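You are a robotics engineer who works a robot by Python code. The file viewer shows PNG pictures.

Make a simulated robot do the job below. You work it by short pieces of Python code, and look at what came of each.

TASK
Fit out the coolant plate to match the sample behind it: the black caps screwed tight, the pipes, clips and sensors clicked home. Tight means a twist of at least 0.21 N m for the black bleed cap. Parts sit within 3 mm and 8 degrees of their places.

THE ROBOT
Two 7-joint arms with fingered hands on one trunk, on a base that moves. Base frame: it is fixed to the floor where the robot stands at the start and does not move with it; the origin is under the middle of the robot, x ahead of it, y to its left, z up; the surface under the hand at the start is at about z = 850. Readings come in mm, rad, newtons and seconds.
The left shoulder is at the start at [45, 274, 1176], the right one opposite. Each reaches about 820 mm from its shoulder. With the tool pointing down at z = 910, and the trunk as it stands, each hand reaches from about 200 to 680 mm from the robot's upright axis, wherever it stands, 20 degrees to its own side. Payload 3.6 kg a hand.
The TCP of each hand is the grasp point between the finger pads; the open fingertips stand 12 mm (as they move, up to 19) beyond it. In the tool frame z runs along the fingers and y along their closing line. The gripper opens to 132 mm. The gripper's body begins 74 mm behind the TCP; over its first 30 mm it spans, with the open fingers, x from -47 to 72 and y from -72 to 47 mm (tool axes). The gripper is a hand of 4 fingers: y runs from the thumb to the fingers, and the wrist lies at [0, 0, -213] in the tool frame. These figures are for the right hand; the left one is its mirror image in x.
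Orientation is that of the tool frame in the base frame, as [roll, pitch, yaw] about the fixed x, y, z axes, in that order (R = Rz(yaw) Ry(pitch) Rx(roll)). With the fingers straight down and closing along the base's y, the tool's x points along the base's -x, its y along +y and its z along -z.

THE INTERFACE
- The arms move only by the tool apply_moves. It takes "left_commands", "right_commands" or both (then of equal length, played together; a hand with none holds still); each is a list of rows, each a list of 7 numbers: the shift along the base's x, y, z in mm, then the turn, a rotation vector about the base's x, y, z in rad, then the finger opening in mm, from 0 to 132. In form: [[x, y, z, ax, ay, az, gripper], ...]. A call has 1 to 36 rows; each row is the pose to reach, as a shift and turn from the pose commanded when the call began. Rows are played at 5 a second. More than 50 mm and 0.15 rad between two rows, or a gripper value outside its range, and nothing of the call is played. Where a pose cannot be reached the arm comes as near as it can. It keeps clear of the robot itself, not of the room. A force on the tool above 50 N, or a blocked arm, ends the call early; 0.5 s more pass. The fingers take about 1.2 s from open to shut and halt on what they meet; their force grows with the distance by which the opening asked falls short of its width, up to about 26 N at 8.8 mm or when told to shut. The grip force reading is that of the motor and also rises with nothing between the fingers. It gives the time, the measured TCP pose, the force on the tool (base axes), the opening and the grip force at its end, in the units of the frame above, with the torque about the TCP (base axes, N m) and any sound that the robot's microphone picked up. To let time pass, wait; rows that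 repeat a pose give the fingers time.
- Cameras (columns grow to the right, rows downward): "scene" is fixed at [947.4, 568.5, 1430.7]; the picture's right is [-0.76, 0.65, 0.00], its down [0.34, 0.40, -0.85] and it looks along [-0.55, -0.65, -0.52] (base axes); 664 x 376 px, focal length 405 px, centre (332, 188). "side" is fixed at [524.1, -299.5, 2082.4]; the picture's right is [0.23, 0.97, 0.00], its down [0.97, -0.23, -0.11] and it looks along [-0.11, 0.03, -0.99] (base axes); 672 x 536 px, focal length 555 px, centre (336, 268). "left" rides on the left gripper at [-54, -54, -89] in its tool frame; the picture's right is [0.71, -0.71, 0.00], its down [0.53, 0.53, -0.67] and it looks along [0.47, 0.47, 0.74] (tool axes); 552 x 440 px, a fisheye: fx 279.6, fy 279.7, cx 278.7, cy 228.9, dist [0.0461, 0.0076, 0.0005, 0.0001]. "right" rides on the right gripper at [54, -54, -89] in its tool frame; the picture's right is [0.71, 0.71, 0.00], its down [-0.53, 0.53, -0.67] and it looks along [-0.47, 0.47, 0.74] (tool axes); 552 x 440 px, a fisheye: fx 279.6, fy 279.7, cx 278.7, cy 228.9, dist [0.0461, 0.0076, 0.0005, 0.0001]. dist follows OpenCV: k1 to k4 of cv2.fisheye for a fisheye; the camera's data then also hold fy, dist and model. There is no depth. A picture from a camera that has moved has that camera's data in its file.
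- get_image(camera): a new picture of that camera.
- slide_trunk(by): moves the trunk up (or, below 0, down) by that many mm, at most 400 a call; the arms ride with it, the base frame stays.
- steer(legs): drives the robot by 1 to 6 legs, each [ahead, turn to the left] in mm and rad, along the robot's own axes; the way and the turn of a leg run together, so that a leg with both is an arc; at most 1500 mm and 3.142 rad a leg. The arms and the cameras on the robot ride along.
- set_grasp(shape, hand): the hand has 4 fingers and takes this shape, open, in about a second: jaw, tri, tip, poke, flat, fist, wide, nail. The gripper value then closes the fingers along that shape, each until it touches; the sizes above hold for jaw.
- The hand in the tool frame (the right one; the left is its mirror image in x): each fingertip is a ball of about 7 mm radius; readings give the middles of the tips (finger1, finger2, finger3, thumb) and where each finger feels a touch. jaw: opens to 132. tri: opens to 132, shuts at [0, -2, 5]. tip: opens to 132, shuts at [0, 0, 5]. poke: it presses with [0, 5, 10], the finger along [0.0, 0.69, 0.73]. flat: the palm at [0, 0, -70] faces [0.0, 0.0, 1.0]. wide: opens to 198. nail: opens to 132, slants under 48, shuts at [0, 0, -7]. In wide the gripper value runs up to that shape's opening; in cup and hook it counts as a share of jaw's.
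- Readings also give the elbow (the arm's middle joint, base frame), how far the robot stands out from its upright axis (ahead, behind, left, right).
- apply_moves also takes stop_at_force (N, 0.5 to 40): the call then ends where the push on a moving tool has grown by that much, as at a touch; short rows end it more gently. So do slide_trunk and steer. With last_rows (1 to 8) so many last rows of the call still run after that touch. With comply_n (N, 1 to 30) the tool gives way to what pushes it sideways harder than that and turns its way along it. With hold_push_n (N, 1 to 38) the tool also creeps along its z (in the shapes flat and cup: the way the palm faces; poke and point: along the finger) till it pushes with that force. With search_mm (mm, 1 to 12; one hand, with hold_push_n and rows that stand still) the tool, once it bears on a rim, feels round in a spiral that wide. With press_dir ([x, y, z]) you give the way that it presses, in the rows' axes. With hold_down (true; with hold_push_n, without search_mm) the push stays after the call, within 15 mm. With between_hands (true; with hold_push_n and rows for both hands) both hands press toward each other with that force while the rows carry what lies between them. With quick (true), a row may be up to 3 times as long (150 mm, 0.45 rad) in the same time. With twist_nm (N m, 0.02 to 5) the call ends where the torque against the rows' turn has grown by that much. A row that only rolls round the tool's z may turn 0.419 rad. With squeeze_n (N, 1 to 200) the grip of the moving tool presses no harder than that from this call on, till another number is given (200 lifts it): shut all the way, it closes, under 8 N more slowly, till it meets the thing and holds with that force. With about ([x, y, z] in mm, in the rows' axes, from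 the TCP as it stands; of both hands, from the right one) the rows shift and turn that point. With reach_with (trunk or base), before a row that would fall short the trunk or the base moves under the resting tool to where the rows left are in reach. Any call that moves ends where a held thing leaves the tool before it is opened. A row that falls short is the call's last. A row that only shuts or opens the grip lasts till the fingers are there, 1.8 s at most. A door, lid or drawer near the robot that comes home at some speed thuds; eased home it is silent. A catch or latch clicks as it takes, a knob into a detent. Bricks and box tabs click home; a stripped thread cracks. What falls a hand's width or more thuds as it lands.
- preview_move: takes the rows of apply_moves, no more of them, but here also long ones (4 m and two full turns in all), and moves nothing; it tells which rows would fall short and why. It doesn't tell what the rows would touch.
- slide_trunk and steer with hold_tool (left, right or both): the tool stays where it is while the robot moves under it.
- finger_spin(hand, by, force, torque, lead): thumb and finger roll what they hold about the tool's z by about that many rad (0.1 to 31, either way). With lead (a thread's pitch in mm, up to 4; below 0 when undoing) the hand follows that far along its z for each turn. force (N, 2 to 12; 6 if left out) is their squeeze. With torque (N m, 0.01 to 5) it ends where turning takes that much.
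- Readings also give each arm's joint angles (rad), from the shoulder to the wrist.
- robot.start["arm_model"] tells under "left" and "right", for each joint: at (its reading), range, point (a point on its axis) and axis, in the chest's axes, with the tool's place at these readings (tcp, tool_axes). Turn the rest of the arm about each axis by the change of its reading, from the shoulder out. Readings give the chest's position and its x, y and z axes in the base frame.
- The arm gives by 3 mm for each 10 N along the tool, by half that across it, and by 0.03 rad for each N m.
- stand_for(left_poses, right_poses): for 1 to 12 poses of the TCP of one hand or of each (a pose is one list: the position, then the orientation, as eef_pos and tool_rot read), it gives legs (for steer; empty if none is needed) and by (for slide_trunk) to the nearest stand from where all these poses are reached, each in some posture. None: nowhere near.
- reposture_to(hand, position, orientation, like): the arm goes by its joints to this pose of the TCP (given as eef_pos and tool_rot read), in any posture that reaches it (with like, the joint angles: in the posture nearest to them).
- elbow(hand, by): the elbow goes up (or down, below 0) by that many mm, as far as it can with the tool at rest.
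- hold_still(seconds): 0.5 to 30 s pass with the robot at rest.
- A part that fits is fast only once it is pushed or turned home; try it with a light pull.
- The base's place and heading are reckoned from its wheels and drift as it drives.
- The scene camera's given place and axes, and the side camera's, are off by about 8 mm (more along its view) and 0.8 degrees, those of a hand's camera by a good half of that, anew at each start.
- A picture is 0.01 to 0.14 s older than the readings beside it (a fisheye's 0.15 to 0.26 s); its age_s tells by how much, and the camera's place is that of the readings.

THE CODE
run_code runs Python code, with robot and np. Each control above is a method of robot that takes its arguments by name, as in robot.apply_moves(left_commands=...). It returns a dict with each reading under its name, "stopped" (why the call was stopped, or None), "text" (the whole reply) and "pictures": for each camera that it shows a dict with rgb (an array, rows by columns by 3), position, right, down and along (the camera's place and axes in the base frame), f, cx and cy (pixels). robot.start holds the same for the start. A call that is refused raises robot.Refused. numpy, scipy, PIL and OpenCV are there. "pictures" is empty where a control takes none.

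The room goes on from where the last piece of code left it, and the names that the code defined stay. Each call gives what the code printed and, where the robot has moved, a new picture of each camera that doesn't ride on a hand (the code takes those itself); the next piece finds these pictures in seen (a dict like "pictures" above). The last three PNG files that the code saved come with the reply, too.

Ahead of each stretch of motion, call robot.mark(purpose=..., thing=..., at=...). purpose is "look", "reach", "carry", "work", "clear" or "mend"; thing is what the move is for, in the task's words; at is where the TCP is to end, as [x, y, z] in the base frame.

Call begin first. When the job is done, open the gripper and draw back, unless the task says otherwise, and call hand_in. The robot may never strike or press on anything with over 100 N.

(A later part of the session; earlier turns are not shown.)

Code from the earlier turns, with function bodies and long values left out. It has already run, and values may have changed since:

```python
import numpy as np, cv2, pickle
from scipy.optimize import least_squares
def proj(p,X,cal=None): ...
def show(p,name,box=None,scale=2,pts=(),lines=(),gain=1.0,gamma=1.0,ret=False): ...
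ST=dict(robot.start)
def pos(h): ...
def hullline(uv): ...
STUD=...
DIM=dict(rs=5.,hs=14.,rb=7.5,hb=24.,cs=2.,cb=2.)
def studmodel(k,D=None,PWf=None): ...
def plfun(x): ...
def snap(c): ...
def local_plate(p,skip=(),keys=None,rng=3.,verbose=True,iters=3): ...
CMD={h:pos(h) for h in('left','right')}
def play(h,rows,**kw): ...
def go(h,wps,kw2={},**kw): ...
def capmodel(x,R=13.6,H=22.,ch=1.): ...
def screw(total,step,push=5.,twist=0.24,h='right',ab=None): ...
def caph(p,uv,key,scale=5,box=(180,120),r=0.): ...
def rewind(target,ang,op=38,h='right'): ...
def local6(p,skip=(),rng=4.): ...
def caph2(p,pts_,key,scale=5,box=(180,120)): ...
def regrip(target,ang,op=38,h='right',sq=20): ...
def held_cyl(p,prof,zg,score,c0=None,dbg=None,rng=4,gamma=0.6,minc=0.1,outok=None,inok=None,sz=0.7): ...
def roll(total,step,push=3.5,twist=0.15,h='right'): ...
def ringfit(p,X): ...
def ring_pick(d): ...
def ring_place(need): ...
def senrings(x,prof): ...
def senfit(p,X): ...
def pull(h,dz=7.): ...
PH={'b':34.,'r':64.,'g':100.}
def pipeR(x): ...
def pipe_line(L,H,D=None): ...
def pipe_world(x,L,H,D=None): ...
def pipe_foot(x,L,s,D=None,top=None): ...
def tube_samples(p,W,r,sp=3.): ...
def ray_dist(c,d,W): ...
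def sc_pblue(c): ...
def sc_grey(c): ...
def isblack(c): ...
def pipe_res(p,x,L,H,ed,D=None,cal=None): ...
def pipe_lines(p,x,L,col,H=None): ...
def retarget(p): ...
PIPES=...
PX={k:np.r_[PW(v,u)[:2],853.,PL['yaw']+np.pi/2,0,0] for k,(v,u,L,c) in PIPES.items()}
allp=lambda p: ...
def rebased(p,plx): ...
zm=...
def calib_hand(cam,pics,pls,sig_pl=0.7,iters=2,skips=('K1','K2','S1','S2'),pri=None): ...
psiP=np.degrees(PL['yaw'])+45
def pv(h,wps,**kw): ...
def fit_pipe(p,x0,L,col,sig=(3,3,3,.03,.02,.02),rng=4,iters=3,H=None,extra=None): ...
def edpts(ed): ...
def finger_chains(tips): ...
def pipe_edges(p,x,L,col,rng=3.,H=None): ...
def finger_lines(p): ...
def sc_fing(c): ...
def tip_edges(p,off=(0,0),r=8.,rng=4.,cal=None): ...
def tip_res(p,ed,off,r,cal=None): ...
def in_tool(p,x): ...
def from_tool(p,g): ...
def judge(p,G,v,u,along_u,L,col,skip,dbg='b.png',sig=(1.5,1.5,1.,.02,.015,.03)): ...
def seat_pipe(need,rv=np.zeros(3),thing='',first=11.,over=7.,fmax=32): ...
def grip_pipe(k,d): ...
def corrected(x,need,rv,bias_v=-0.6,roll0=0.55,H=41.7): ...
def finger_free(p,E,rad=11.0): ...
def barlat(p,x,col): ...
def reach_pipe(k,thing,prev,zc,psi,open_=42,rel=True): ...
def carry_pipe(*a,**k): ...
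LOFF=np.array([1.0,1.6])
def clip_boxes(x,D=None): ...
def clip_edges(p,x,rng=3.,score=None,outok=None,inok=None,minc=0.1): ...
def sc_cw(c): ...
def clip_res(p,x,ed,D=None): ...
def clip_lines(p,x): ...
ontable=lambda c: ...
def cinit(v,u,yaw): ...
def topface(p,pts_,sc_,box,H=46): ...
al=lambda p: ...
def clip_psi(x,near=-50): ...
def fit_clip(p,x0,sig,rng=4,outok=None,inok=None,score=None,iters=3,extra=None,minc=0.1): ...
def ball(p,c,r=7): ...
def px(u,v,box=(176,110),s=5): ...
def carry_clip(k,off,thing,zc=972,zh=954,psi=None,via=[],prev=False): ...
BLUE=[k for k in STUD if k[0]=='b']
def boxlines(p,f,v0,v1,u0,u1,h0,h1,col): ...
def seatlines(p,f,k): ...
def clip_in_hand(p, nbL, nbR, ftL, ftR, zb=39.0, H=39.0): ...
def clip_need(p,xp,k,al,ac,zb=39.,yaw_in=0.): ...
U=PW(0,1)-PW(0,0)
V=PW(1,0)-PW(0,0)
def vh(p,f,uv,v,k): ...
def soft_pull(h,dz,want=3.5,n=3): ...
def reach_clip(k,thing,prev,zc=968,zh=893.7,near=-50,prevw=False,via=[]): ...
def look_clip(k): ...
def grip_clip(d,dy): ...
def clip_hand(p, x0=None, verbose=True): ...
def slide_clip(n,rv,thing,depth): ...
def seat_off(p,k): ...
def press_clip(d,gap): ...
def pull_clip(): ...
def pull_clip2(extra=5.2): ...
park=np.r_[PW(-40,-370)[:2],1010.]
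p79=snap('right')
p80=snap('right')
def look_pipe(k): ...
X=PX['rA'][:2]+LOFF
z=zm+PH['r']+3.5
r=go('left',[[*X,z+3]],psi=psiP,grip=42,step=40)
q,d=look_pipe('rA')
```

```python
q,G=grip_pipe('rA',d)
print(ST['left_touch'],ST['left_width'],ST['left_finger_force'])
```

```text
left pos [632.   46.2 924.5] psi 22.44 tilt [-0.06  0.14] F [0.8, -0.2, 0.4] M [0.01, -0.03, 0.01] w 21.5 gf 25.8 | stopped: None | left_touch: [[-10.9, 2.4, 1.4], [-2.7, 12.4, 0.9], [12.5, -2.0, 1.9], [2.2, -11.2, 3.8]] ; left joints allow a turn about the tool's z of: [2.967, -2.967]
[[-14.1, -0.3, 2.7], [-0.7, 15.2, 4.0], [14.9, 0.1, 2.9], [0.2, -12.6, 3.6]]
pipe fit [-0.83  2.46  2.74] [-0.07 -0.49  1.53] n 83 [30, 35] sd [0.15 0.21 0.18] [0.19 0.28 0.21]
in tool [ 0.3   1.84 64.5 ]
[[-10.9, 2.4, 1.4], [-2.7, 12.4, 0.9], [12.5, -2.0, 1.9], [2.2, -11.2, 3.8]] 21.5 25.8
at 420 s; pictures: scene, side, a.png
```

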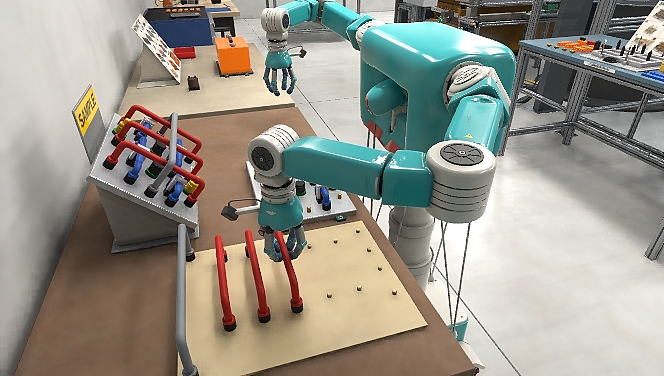

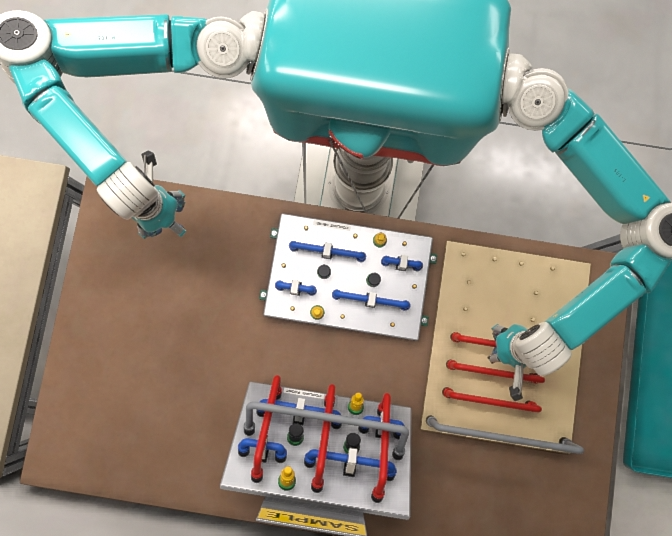

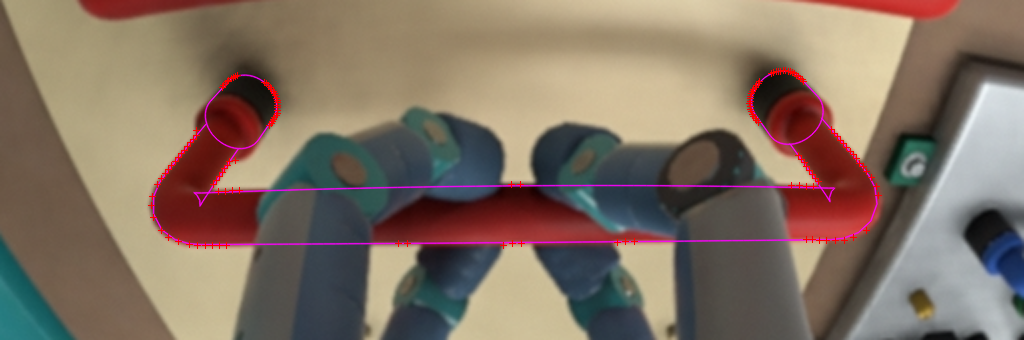

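```python
print({k:STUD[k] for k in STUD if k[0] in 'rg'})
r=carry_pipe(G,0,-110,False,180,'r',1008,psi=psiP+90,thing='first red pipe')
p81=snap('left')
x,need,rv,xp=judge(p81,G,0,-110,False,180,'r',BLUE)
n,w=corrected(x,need,rv)
```

```text
{'ga': (0, -145), 'gb': (0, 145), 'r1f': (90, -110), 'r1n': (-90, -110), 'r2f': (90, 0), 'r2n': (-90, 0), 'r3f': (90, 110), 'r3n': (-90, 110)}
left pos [ 374.1 -332.4  949.8] psi 112.73 tilt [-0.16 -0.  ] F [-0.2, -0.9, 0.7] M [0.01, 0.03, -0.02] w 22.6 gf 25.8 | stopped: None | left_touch: [[-11.4, 1.1, 1.5], [-2.4, 11.7, 0.9], [11.7, -1.8, 1.2], [2.4, -9.9, 1.6]] ; left joints allow a turn about the tool's z of: [5.236, -0.698]
studs ['ga'] shift [-0.49  1.65 -1.59] yaw -0.03 rms 0.37
pipe fit [ 1.44 -0.62  2.4 ] [-0.49  0.3   0.17] n 75 [41, 43] sd [0.19 0.15 0.16] [0.18 0.27 0.19]
feet need [[-2.03, 0.45, -23.6], [-1.83, 0.94, -22.88]] turn deg [-0.09 -0.21  0.17] roll 1.66
shift [ -2.4    0.24 -23.21] turn [ 0.94 -0.64  0.16]
at 425 s; pictures: scene, side, b.png
```

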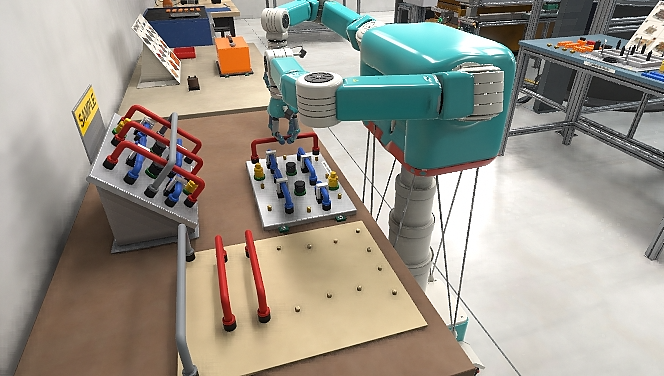

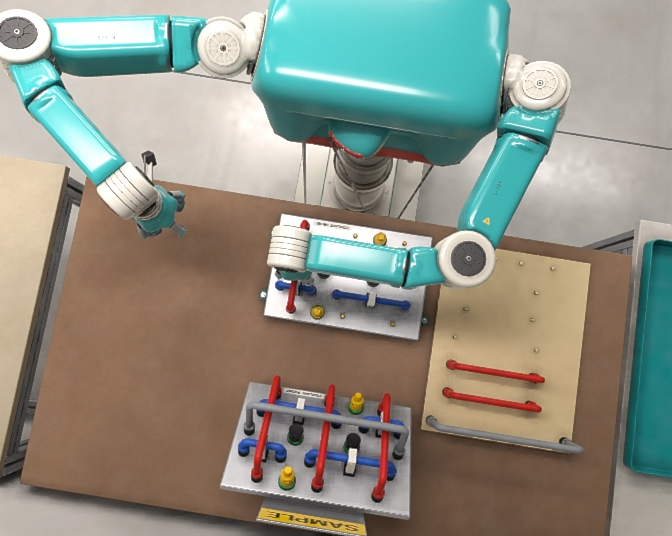

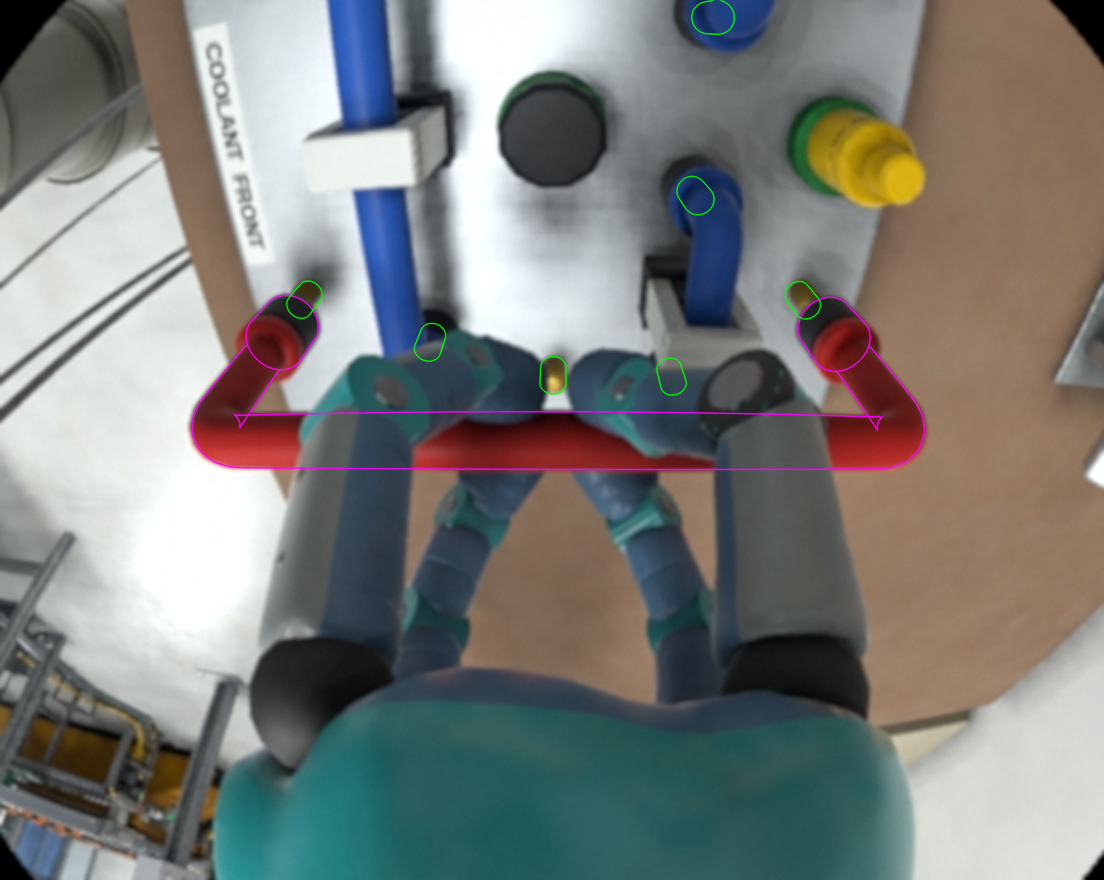

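```python
def feetview(p,x,xp,L,col,keys,name='a.png',half=28,s=9):
    from PIL import Image
    f=plfun(xp); ims=[]
    for k in keys:
        c=proj(p,f(*STUD[k],18)[None])[0]; b=(int(c[0]-half),int(c[1]-half),int(c[0]+half),int(c[1]+half))
        show(p,name,box=b,scale=s,gamma=0.7,lines=pipe_lines(p,x,L,col)+[(hullline(proj(p,studmodel(k,DIM,f))),(0,255,0))]); ims.append(Image.open(name).copy())
    W=sum(i.width for i in ims); o=Image.new('RGB',(W,ims[0].height)); xo=0
    for i in ims: o.paste(i,(xo,0)); xo+=i.width
    o.save(name)
feetview(p81,x,xp,180,'r',('r1n','r1f'))
print(in_tool(p81,x)[0], ST['left_fingertips'], (CMD['left']-pos('left')).round(2))
```

```text
[ 1.42500074  0.75626008 62.09210618] [[-13.7, 0.8, 3.4], [-0.2, 14.2, 3.0], [13.9, 0.7, 2.6], [-0.9, -12.1, 2.5]] [-0.08 -1.12 -0.17]
at 425 s; pictures: a.png
```

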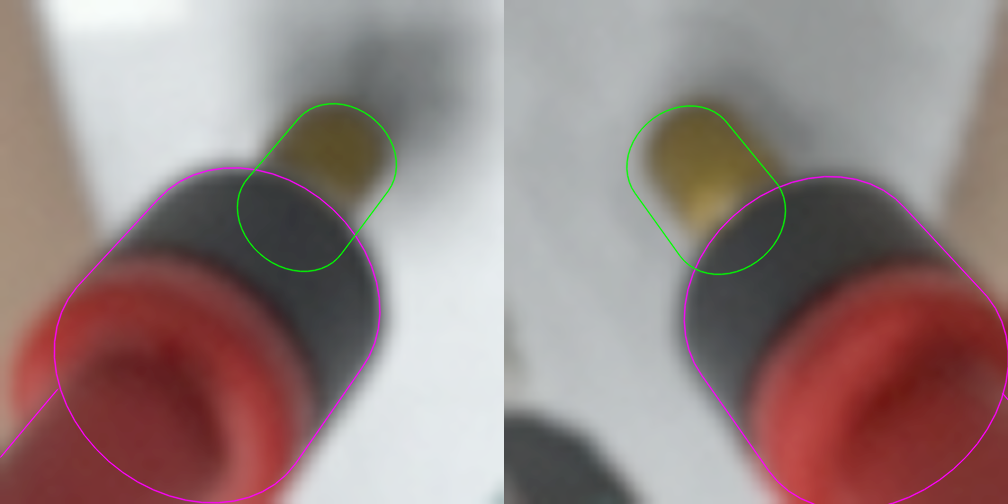

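```python
from scipy.ndimage import map_coordinates, gaussian_filter
import cv2
def hullpts(uv,n=48):
    h=cv2.convexHull(uv.astype(np.float32))[:,0].astype(float); h=np.r_[h,h[:1]]
    s=np.r_[0,np.cumsum(np.linalg.norm(np.diff(h,axis=0),axis=1))]; t=np.linspace(0,s[-1],n,endpoint=False)
    P=np.c_[np.interp(t,s,h[:,0]),np.interp(t,s,h[:,1])]; T=np.roll(P,-1,0)-np.roll(P,1,0); N=np.c_[T[:,1],-T[:,0]]; N/=np.linalg.norm(N,axis=1)[:,None]
    N*=np.sign(((P-P.mean(0))*N).sum(1))[:,None]; return P,N
def sdist(uv,Q):
    h=cv2.convexHull(uv.astype(np.float32)); return np.array([-cv2.pointPolygonTest(h,(float(a),float(b)),True) for a,b in Q])
def plate2(p,xp0,keys,occ=(),dbg='a.png'):
    im=p['rgb'].astype(float); S=gaussian_filter((im[:,:,0]+im[:,:,1])/2-im[:,:,2],0.5)/(gaussian_filter(im.mean(2),0.5)+25); Lm=im.mean(2)
    xp=np.array(xp0,float)
    for it in range(3):
        f=plfun(xp); E={}
        for k in keys:
            P,N=hullpts(proj(p,studmodel(k,DIM,f))); out=[]
            for a,nn in zip(P,N):
                if any(sdist(o,[a])[0]<2.5 for o in occ): continue
                t=np.arange(-4,4.01,0.25); Q=a+t[:,None]*nn; s=map_coordinates(S,[Q[:,1],Q[:,0]],order=1); l=map_coordinates(Lm,[Q[:,1],Q[:,0]],order=1)
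                si,so=s[:5].mean(),s[-4:].mean()
                if si-so<0.2 or so>0.12 or l[-4:].mean()<45: continue
                c=gaussian_filter((im[:,:,0]+im[:,:,1])/2-im[:,:,2],0.5); cc=map_coordinates(c,[Q[:,1],Q[:,0]],order=1)
                i=np.argmax(-np.gradient(gaussian_filter(cc,2))[4:-4])+4; out.append(Q[i])
            if len(out)>5: E[k]=np.array(out)
        def res(z):
            f=plfun(z[:4]); return np.concatenate([sdist(proj(p,studmodel(k,DIM,f)),E[k])-z[4] for k in E]+[(z[:4]-xp0)/np.array([5,5,0.02,4])])
        s=least_squares(res,np.r_[xp,0],x_scale=[1,1,.01,1,1],loss='soft_l1',f_scale=0.4,diff_step=None,jac=lambda z:np.array([(res(z+e)-res(z-e))/(2*e.sum()) for e in np.diag([.1,.1,.001,.1,.1])]).T); xp=s.x[:4]
    print('plate2',{k:len(E[k]) for k in E},'change',(xp-xp0)[[0,1,3]].round(2),np.degrees(xp[2]-xp0[2]).round(2),'grow',s.x[4].round(2),'rms',np.std(s.fun).round(2)); return xp
def need_of(x,xp,v,u,along_u,L):
    f=plfun(xp); dv=np.array([0,1.]) if along_u else np.array([1.,0])
    ends=[x[:3]+pipeR(x)@[s*L/2,0,0] for s in (1,-1)]; tg=[f(*(np.array([v,u])+s*L/2*dv)) for s in (1,-1)]
    if np.linalg.norm(ends[0]-tg[0])>L/2: tg=tg[::-1]
    e=[t-q for t,q in zip(tg,ends)]; rv=np.cross(ends[0]-ends[1],tg[0]-tg[1])/L/L
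    print('feet need',np.round(e,2).tolist(),'turn deg',np.degrees(rv).round(2),'roll',np.degrees(x[5]).round(2)); return 0.5*(e[0]+e[1]),rv
pl=pipe_lines(p81,x,180,'r'); print([np.array(l[0] if isinstance(l,tuple) else l).shape for l in pl])
def footocc(p,x,L,col):
    ls=[np.array(l[0] if isinstance(l,tuple) else l) for l in pipe_lines(p,x,L,col)]
    return [l for l in ls if np.ptp(l[:,0])<80 and np.ptp(l[:,1])<80]
occ=footocc(p81,x,180,'r'); print(len(occ))
xp2=plate2(p81,xp,('r1n','r1f','ga'),occ)
need,rv=need_of(x,xp2,0,-110,False,180); n,w=corrected(x,need,rv)
feetview(p81,x,xp2,180,'r',('r1n','r1f'))
```

```text
[(85, 2), (85, 2), (51, 2), (51, 2)]
2
plate2 {'r1n': 23, 'r1f': 28, 'ga': 40} change [0.81 1.16 1.62] 0.07 grow -1.05 rms 0.42
feet need [[-1.13, 1.45, -21.97], [-0.84, 2.16, -21.25]] turn deg [-0.09 -0.21  0.24] roll 1.66
shift [ -1.45   1.35 -21.58] turn [ 0.94 -0.64  0.24]
at 425 s; pictures: a.png
```

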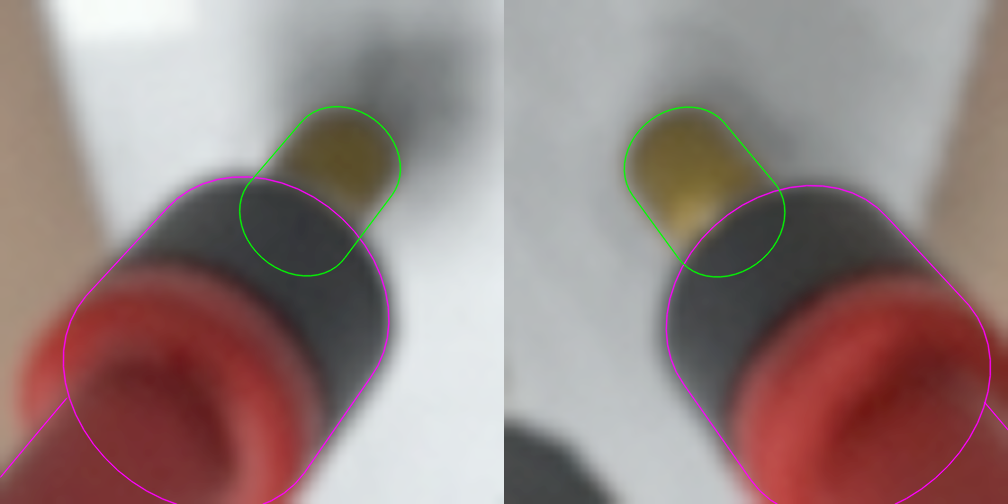

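```python
r=seat_pipe(n,w,'first red pipe')
print(r.get('heard'),ST['left_fingertips'])
p82=snap('left')
x,need,rv,xp=judge(p82,in_tool(p81,x),0,-110,False,180,'r',BLUE+['r1n','r1f'])
print(in_tool(p82,x)[0])
```

```text
left pos [ 373.1 -333.1  934.3] psi 113.19 tilt [0.66 1.03] F [-0.2, -0.5, -0.3] M [0.06, -0.01, -0.02] w 22.6 gf 26.1 | stopped: None | left_touch: [[-9.7, 1.5, 0.6], [-1.6, 11.4, 0.9], [11.0, -2.7, 0.8], [1.6, -10.5, 0.1]] ; left joints allow a turn about the tool's z of: [5.236, -0.698]
left pos [ 371.8 -332.6  921.7] psi 113.19 tilt [0.55 0.98] F [-0.6, 0.2, -1.3] M [0.01, -0.03, -0.03] w 15.9 gf 6.8 | stopped: None | left joints allow a turn about the tool's z of: [5.236, -0.698]
home expected 928.2 now 921.7
None [[-8.3, 0.5, 2.5], [-0.1, 8.1, 1.6], [8.6, 0.3, 1.6], [-0.5, -10.5, 2.3]]
Traceback (most recent call last):
  File "code152", line 4, in <module>
    x,need,rv,xp=judge(p82,in_tool(p81,x),0,-110,False,180,'r',BLUE+['r1n','r1f'])
                 ~~~~~^^^^^^^^^^^^^^^^^^^^^^^^^^^^^^^^^^^^^^^^^^^^^^^^^^^^^^^^^^^^
  File "code78", line 20, in judge
    xp=local_plate(p,skip=('K1','K2','S1','S2')+tuple(skip),rng=5)
  File "code151", line 5, in hullpts
    s=np.r_[0,np.cumsum(np.linalg.norm(np.diff(h,axis=0),axis=1))]; t=np.linspace(0,s[-1],n,endpoint=False)
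                                                                      ~~~~~~~~~~~^^^^^^^^^^^^^^^^^^^^^^^^^^
TypeError: 'float' object cannot be interpreted as an integer
at 428 s; pictures: scene, side
```

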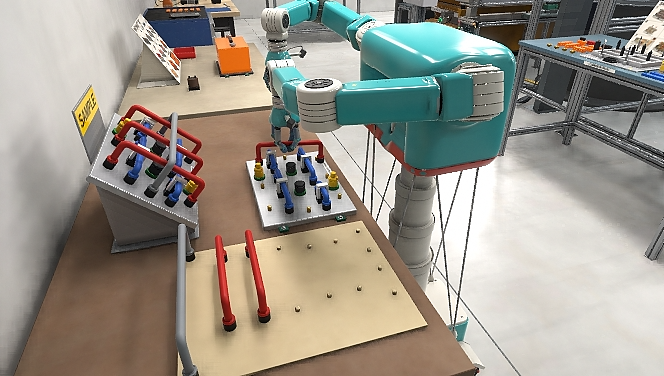

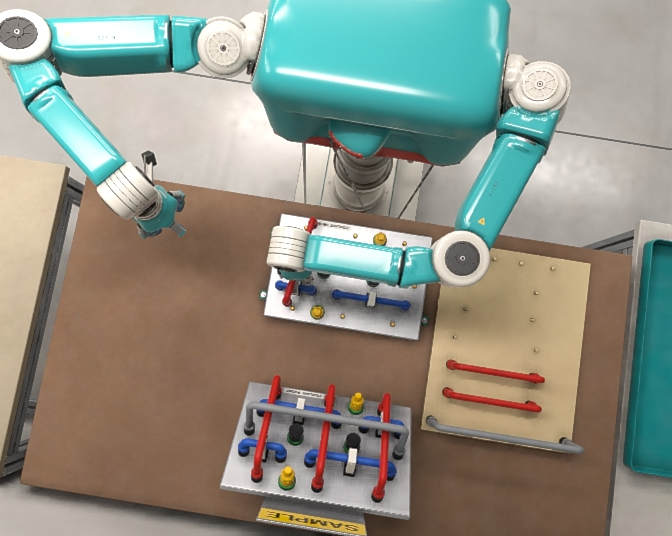

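```python
p82=snap('left'); show(p82,'a.png',scale=2)
s=snap('side'); show(s,'b.png',box=(245,195,365,345),scale=7)
s2=snap('scene'); show(s2,'c.png',box=(230,100,370,220),scale=7)
print(r['text'])
```

```text
t: 428.3
left_eef_pos: [371.8, -332.6, 921.7]
left_tool_rot: [-3.126, 0.012, -1.166]
left_contact_force: [-0.6, 0.2, -1.3]
left_moment: [0.01, -0.03, -0.03]
left_width: 15.9
left_finger_force: 6.8
left_shape: jaw
left_fingertips: [[-8.3, 0.5, 2.5], [-0.1, 8.1, 1.6], [8.6, 0.3, 1.6], [-0.5, -10.5, 2.3]]
left_joint angles: [1.587, 0.086, -1.288, 1.363, -1.646, 1.567, 2.374]
left_elbow: [454.8, -58.9, 1142.9]
right_eef_pos: [234.5, -561.2, 1009.9]
right_tool_rot: [-3.139, -0.002, 2.18]
right_contact_force: [-0.7, 0.1, 0.1]
right_moment: [-0.02, 0.02, -0.01]
right_width: 40.0
right_finger_force: 0.1
right_shape: jaw
right_fingertips: [[27.2, -0.4, 5.4], [-1.1, 26.7, 5.3], [-26.9, -0.3, 6.1], [0.0, -27.2, 4.5]]
right_joint angles: [1.154, 1.655, -0.948, 2.258, 1.806, -1.543, -0.101]
right_elbow: [-33.3, -677.3, 1226.0]
left joints allow a turn about the tool's z of: [5.236, -0.698]
trunk travel left (down, up): [-424.0, 251.0]
robot x, y, heading: [65.3, -98.2, -0.396]
stands out: [426.0, 261.0, 353.0, 643.0]
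chest position: [70.3, -98.9, 1148.2]
chest axes: [[0.9223, -0.3853, -0.0291], [0.3854, 0.9227, 0.0], [0.0269, -0.0113, 0.9996]]
at 428 s; pictures: a.png, b.png, c.png
```

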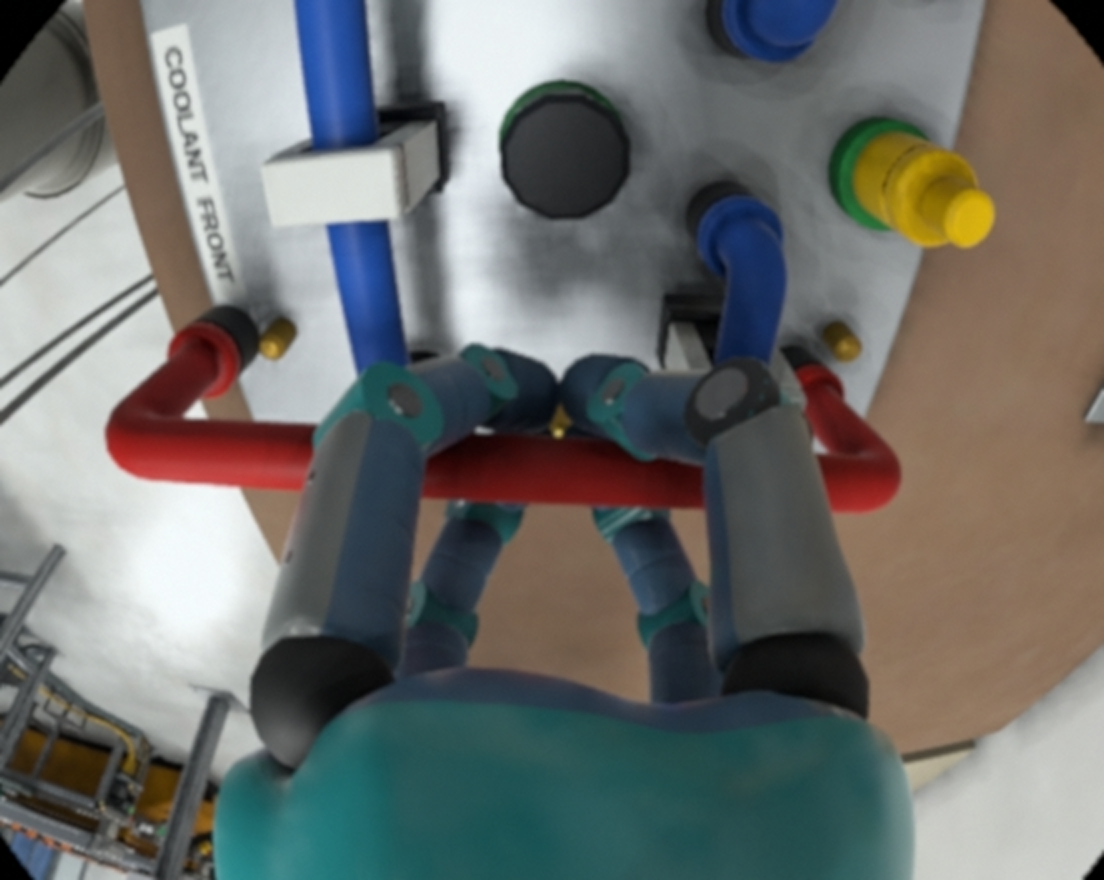

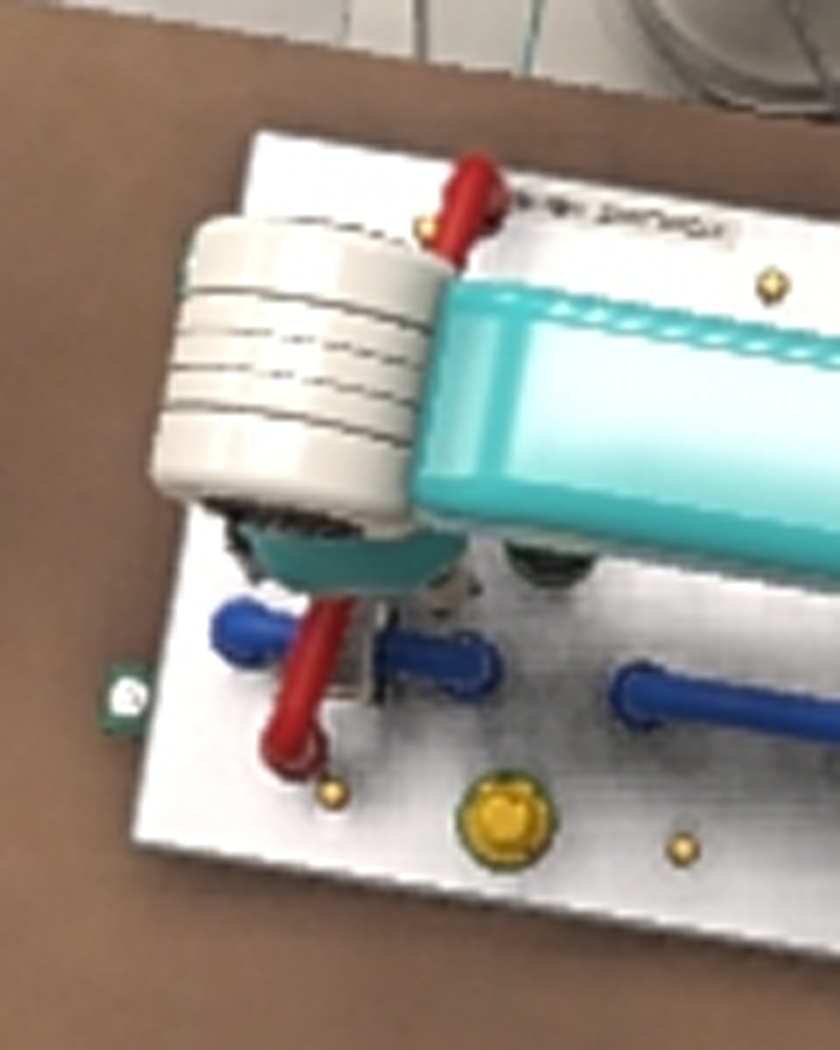

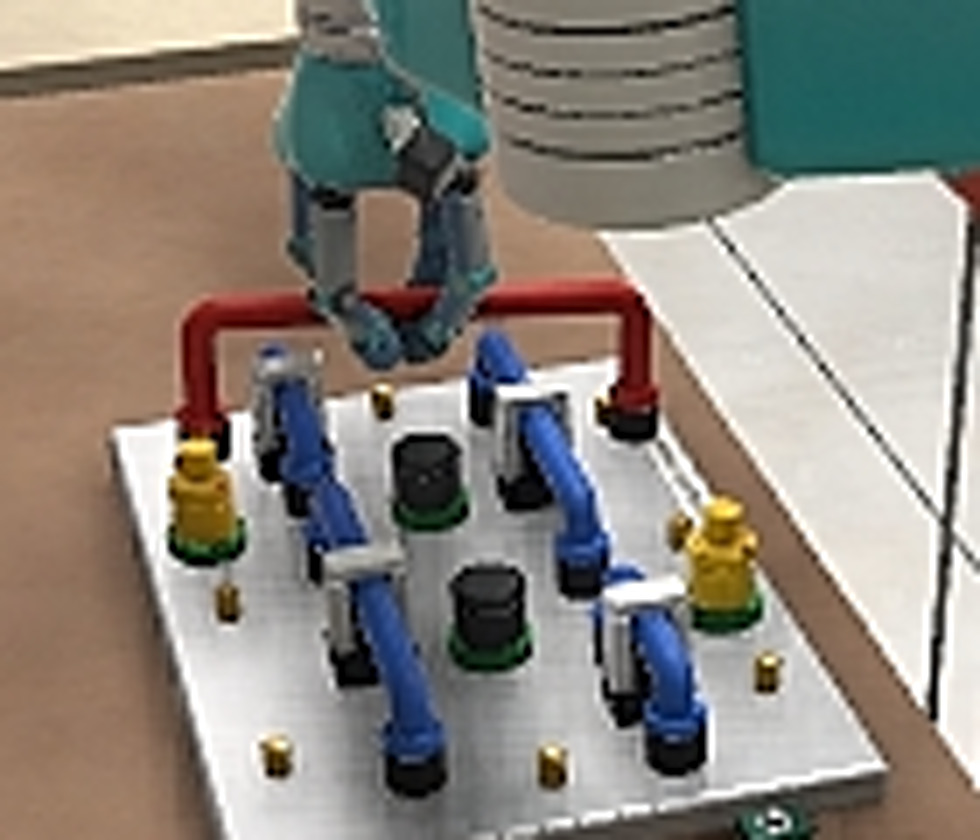

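```python
import linecache, dis, types, gc
hullpts2=hullpts
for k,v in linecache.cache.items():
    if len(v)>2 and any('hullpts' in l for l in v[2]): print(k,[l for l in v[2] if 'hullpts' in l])
old=[o for o in gc.get_objects() if isinstance(o,types.FunctionType) and o.__name__ in ('hullpts','sdist')]
print([(o,o.__code__.co_filename) for o in old])
def uses(c,n):
    return n in c.co_names or any(uses(k,n) for k in c.co_consts if isinstance(k,types.CodeType))
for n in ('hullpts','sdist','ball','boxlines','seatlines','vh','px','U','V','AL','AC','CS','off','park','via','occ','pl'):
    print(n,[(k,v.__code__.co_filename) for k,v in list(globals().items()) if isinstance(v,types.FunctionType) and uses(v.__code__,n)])
```

```text
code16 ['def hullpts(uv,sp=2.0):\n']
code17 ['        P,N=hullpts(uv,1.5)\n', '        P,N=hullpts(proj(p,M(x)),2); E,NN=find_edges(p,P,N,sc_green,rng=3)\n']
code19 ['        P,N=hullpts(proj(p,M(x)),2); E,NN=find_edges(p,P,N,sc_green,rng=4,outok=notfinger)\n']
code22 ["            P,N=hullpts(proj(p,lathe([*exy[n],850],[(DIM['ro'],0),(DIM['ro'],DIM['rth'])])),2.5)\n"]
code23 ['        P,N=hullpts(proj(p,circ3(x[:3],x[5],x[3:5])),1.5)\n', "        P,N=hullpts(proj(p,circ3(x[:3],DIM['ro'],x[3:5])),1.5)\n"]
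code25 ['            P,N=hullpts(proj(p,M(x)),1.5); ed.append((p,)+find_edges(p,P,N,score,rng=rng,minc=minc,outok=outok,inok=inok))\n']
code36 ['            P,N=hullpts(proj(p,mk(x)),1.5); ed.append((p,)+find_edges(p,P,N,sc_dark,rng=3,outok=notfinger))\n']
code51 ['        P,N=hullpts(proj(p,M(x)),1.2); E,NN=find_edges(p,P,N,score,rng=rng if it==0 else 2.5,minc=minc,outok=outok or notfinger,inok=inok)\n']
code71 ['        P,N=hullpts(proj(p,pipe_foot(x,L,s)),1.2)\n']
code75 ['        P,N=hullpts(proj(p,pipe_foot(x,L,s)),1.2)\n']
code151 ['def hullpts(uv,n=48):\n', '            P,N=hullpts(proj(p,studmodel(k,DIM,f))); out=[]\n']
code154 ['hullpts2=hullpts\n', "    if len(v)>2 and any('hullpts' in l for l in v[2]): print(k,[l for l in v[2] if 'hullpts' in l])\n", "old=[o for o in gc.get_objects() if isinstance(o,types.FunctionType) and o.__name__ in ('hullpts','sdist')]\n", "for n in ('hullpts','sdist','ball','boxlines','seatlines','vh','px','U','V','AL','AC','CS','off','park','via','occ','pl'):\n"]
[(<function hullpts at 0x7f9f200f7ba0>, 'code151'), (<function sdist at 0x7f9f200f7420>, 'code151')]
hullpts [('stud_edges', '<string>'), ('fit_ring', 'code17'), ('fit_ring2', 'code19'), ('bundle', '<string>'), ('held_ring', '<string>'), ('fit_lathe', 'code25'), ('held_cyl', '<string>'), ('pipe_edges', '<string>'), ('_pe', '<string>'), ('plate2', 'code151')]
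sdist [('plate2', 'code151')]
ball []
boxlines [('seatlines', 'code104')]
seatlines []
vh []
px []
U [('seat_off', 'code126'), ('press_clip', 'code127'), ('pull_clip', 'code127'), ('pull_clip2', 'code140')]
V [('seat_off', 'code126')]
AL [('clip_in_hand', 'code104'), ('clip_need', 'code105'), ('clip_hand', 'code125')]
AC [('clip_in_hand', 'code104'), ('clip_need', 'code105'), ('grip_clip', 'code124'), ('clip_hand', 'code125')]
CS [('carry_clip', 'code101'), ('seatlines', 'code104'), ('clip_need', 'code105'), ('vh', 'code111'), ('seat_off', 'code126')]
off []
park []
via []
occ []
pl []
at 428 s; pictures: none, as the robot has not moved
```

```python
src=linecache.cache['code16'][2]; i=[j for j,l in enumerate(src) if l.startswith('def hullpts')][0]; j=i+1
while j<len(src) and src[j][:1] in (' ','\t'): j+=1
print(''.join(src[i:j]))
exec(''.join(src[i:j]),globals())
s151=''.join(linecache.cache['code151'][2]); a=s151.index('def plate2'); b=s151.index('def need_of')
exec(s151[a:b].replace('hullpts(','hullpts2('),globals())
xp=local_plate(p82,skip=('K1','K2','S1','S2')+tuple(BLUE),rng=5); f=plfun(xp)
a=f(-105,-96,0); b=f(73,-124,0)
x0=np.r_[(a+b)/2,np.arctan2(*(a-b)[1::-1]),0,0]
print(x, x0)
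show(p82,'a.png',scale=2,lines=pipe_lines(p82,x0,180,'r'))
```

```text
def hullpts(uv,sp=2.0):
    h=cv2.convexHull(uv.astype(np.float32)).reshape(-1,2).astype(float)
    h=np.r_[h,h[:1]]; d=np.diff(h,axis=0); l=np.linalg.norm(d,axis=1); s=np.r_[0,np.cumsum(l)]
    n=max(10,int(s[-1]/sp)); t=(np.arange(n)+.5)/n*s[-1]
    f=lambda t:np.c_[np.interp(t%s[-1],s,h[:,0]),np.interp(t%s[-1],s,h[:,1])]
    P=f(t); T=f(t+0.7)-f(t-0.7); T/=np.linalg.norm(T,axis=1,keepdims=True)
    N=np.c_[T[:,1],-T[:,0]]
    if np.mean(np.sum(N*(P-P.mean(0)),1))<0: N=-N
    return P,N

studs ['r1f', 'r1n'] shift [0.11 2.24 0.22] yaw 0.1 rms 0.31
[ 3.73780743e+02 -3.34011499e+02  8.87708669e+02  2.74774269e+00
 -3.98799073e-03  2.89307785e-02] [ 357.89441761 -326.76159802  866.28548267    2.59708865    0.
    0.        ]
at 428 s; pictures: a.png
```

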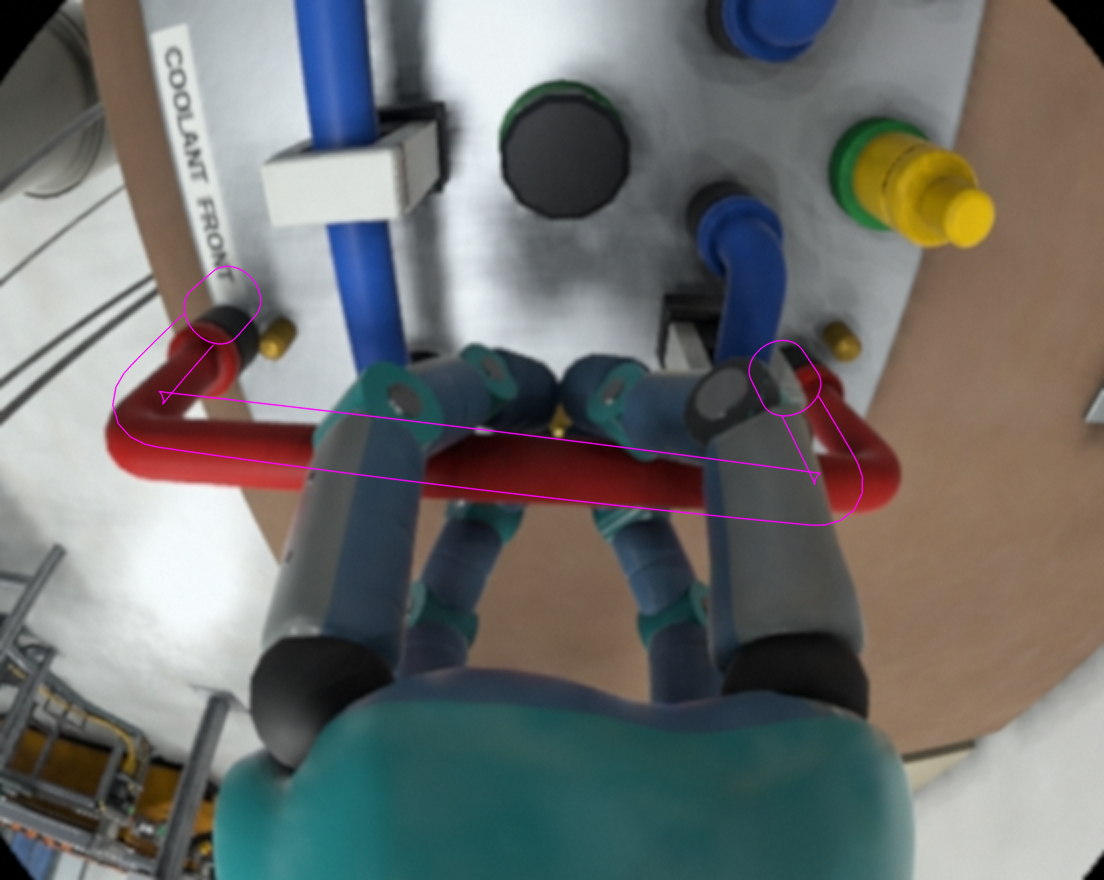

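```python
a=f(-103,-108,2); b=f(77,-119,0)
x0=np.r_[(a+b)/2,np.arctan2(*(a-b)[1::-1]),0,0]
xs=x0.copy()
for rg in (9,6,4): xs,ed=fit_pipe(p82,xs,180,'r',sig=(8,8,8,.08,.08,.1),rng=rg)
for s_ in (1,-1):
    e=xs[:3]+pipeR(xs)@[s_*90,0,0]; o=e-f(0,0,0); print('foot v,u,h',round(o@V,1),round(o@U,1),round(o[2],1))
print(np.degrees(xs[3:]), in_tool(p82,xs)[0])
show(p82,'a.png',scale=2,lines=pipe_lines(p82,xs,180,'r'),pts=edpts(ed))
sd=retarget(snap('side')); sc=retarget(snap('scene'))
show(sd,'b.png',box=(245,195,365,345),scale=7,lines=pipe_lines(sd,xs,180,'r'))
show(sc,'c.png',box=(230,100,370,220),scale=7,lines=pipe_lines(sc,xs,180,'r'))
```

```text
pipe fit [-0.16 -1.23  6.46] [-3.36 -3.6   7.87] n 76 [46, 17] sd [0.21 0.14 0.17] [0.18 0.26 0.16]
pipe fit [ 0.   -0.    0.01] [0.   0.01 0.  ] n 76 [46, 18] sd [0.21 0.14 0.17] [0.18 0.26 0.16]
pipe fit [-0.03  0.01  0.01] [0.03 0.04 0.02] n 76 [46, 18] sd [0.21 0.14 0.17] [0.18 0.26 0.16]
foot v,u,h -101.7 -104.2 13.1
foot v,u,h 76.7 -125.2 1.9
[150.91735661  -3.5506584    7.89167942] [-4.62601762 12.27212024 47.80006244]
at 428 s; pictures: a.png, b.png, c.png
```

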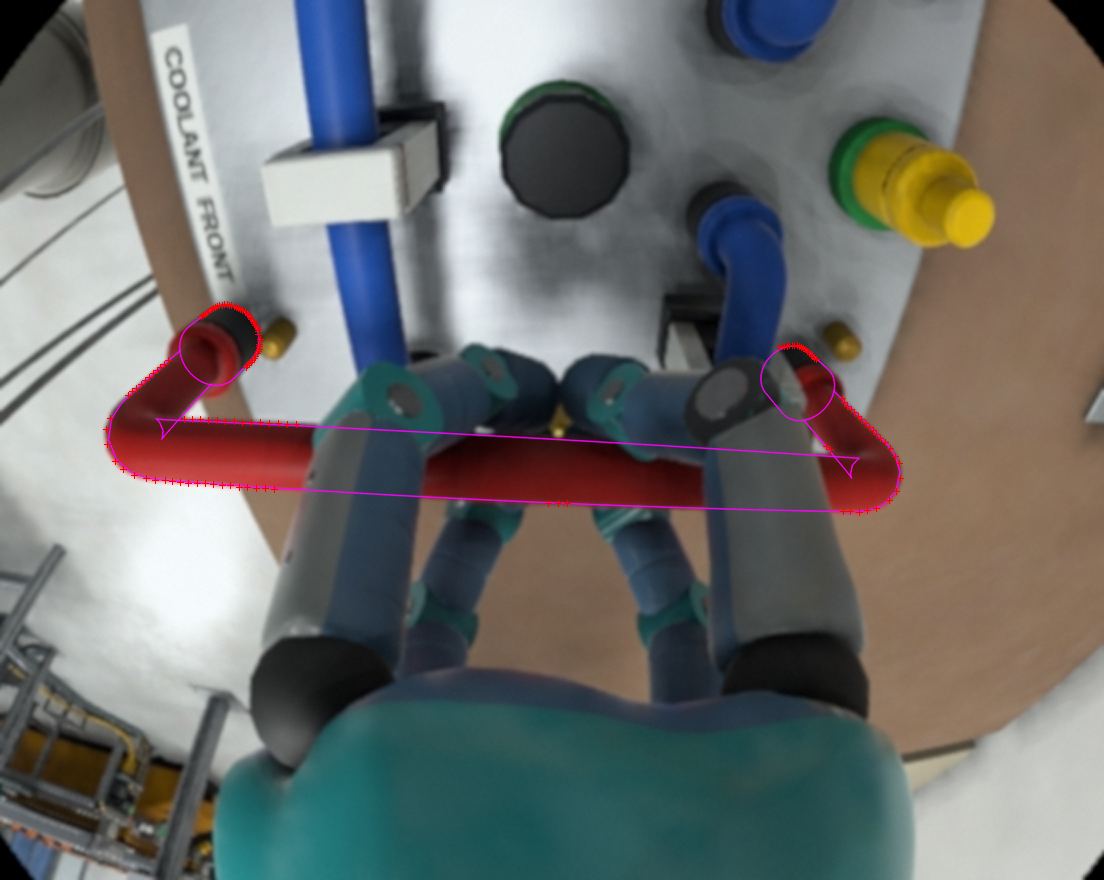

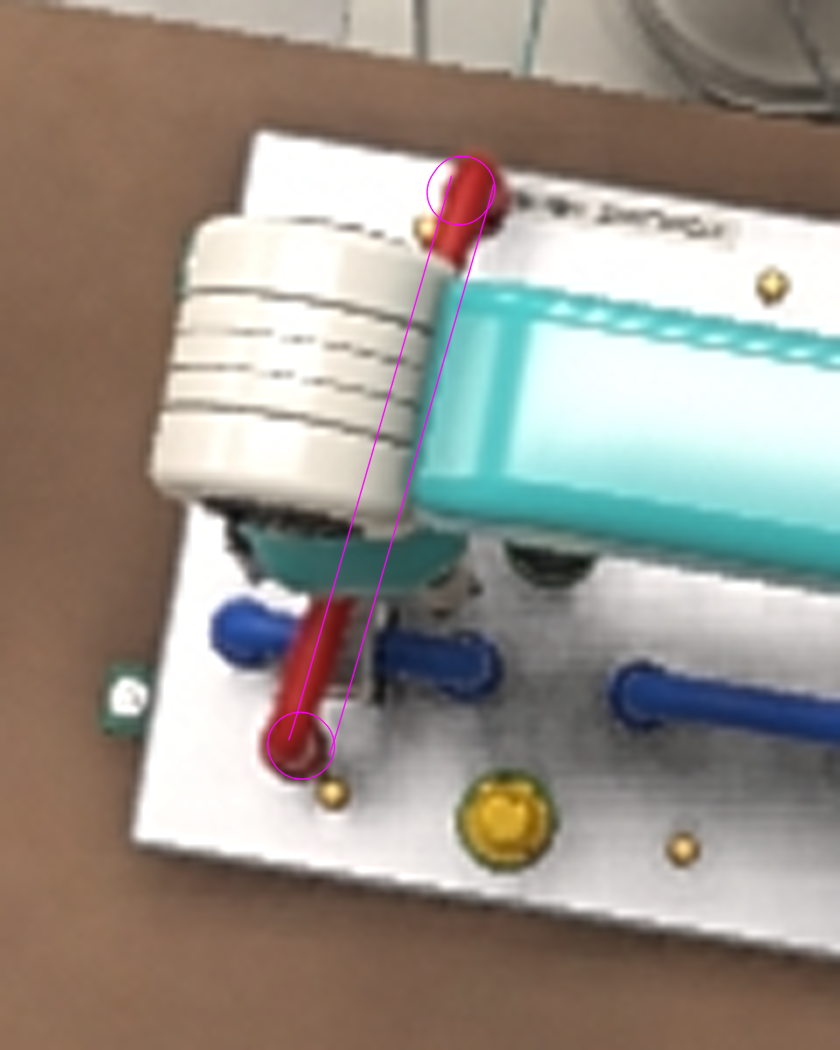

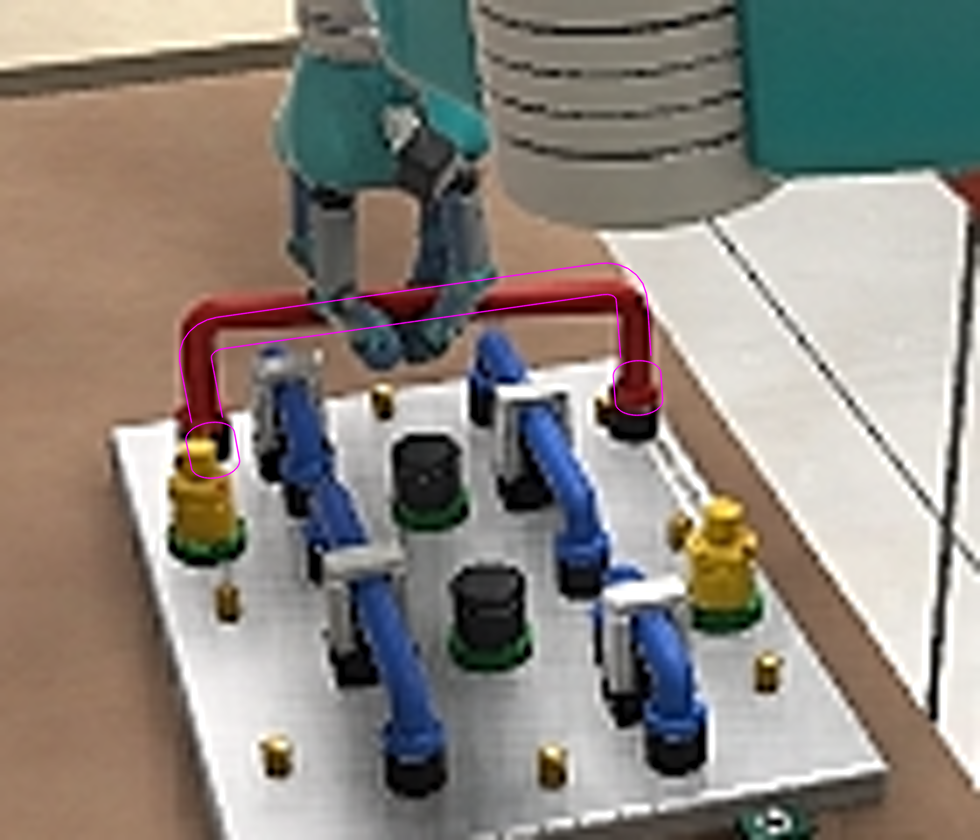

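```python
print([ (k,snap(k).get('age_s')) for k in ('left','side','scene')])
r=robot.hold_still(seconds=0.6); ST.update({k:v for k,v in r.items()}); print(r['text'][:520]); print(r.get('heard'), r.get('left_touch'))
p83=snap('left'); sd=retarget(snap('side')); sc=retarget(snap('scene'))
show(p83,'a.png',scale=2)
show(sd,'b.png',box=(245,195,365,345),scale=7)
show(sc,'c.png',box=(230,100,370,220),scale=7)
```

```text
[('left', 0.184), ('side', 0.108), ('scene', 0.08)]
t: 429.0
left_eef_pos: [372.1, -332.6, 921.8]
left_tool_rot: [-3.124, 0.012, -1.166]
left_contact_force: [-0.7, 1.1, -0.4]
left_mean force: [0.05, -0.28, -0.47]
left_moment: [-0.01, 0.01, -0.02]
left_width: 11.4
left_finger_force: 0.0
left_shape: jaw
left_fingertips: [[-10.5, -0.2, 5.3], [-0.3, 11.4, 5.4], [11.5, 0.5, 4.2], [0.0, -12.8, 4.7]]
left_joint angles: [1.588, 0.087, -1.288, 1.363, -1.646, 1.567, 2.374]
left_elbow: [452.2, -57.3, 1144.5]
right_eef_pos: [234.5, -561.2, 1009.9]
right_tool_rot: [-3.139, -0.00
None None
at 429 s; pictures: scene, side, a.png, b.png, c.png
```

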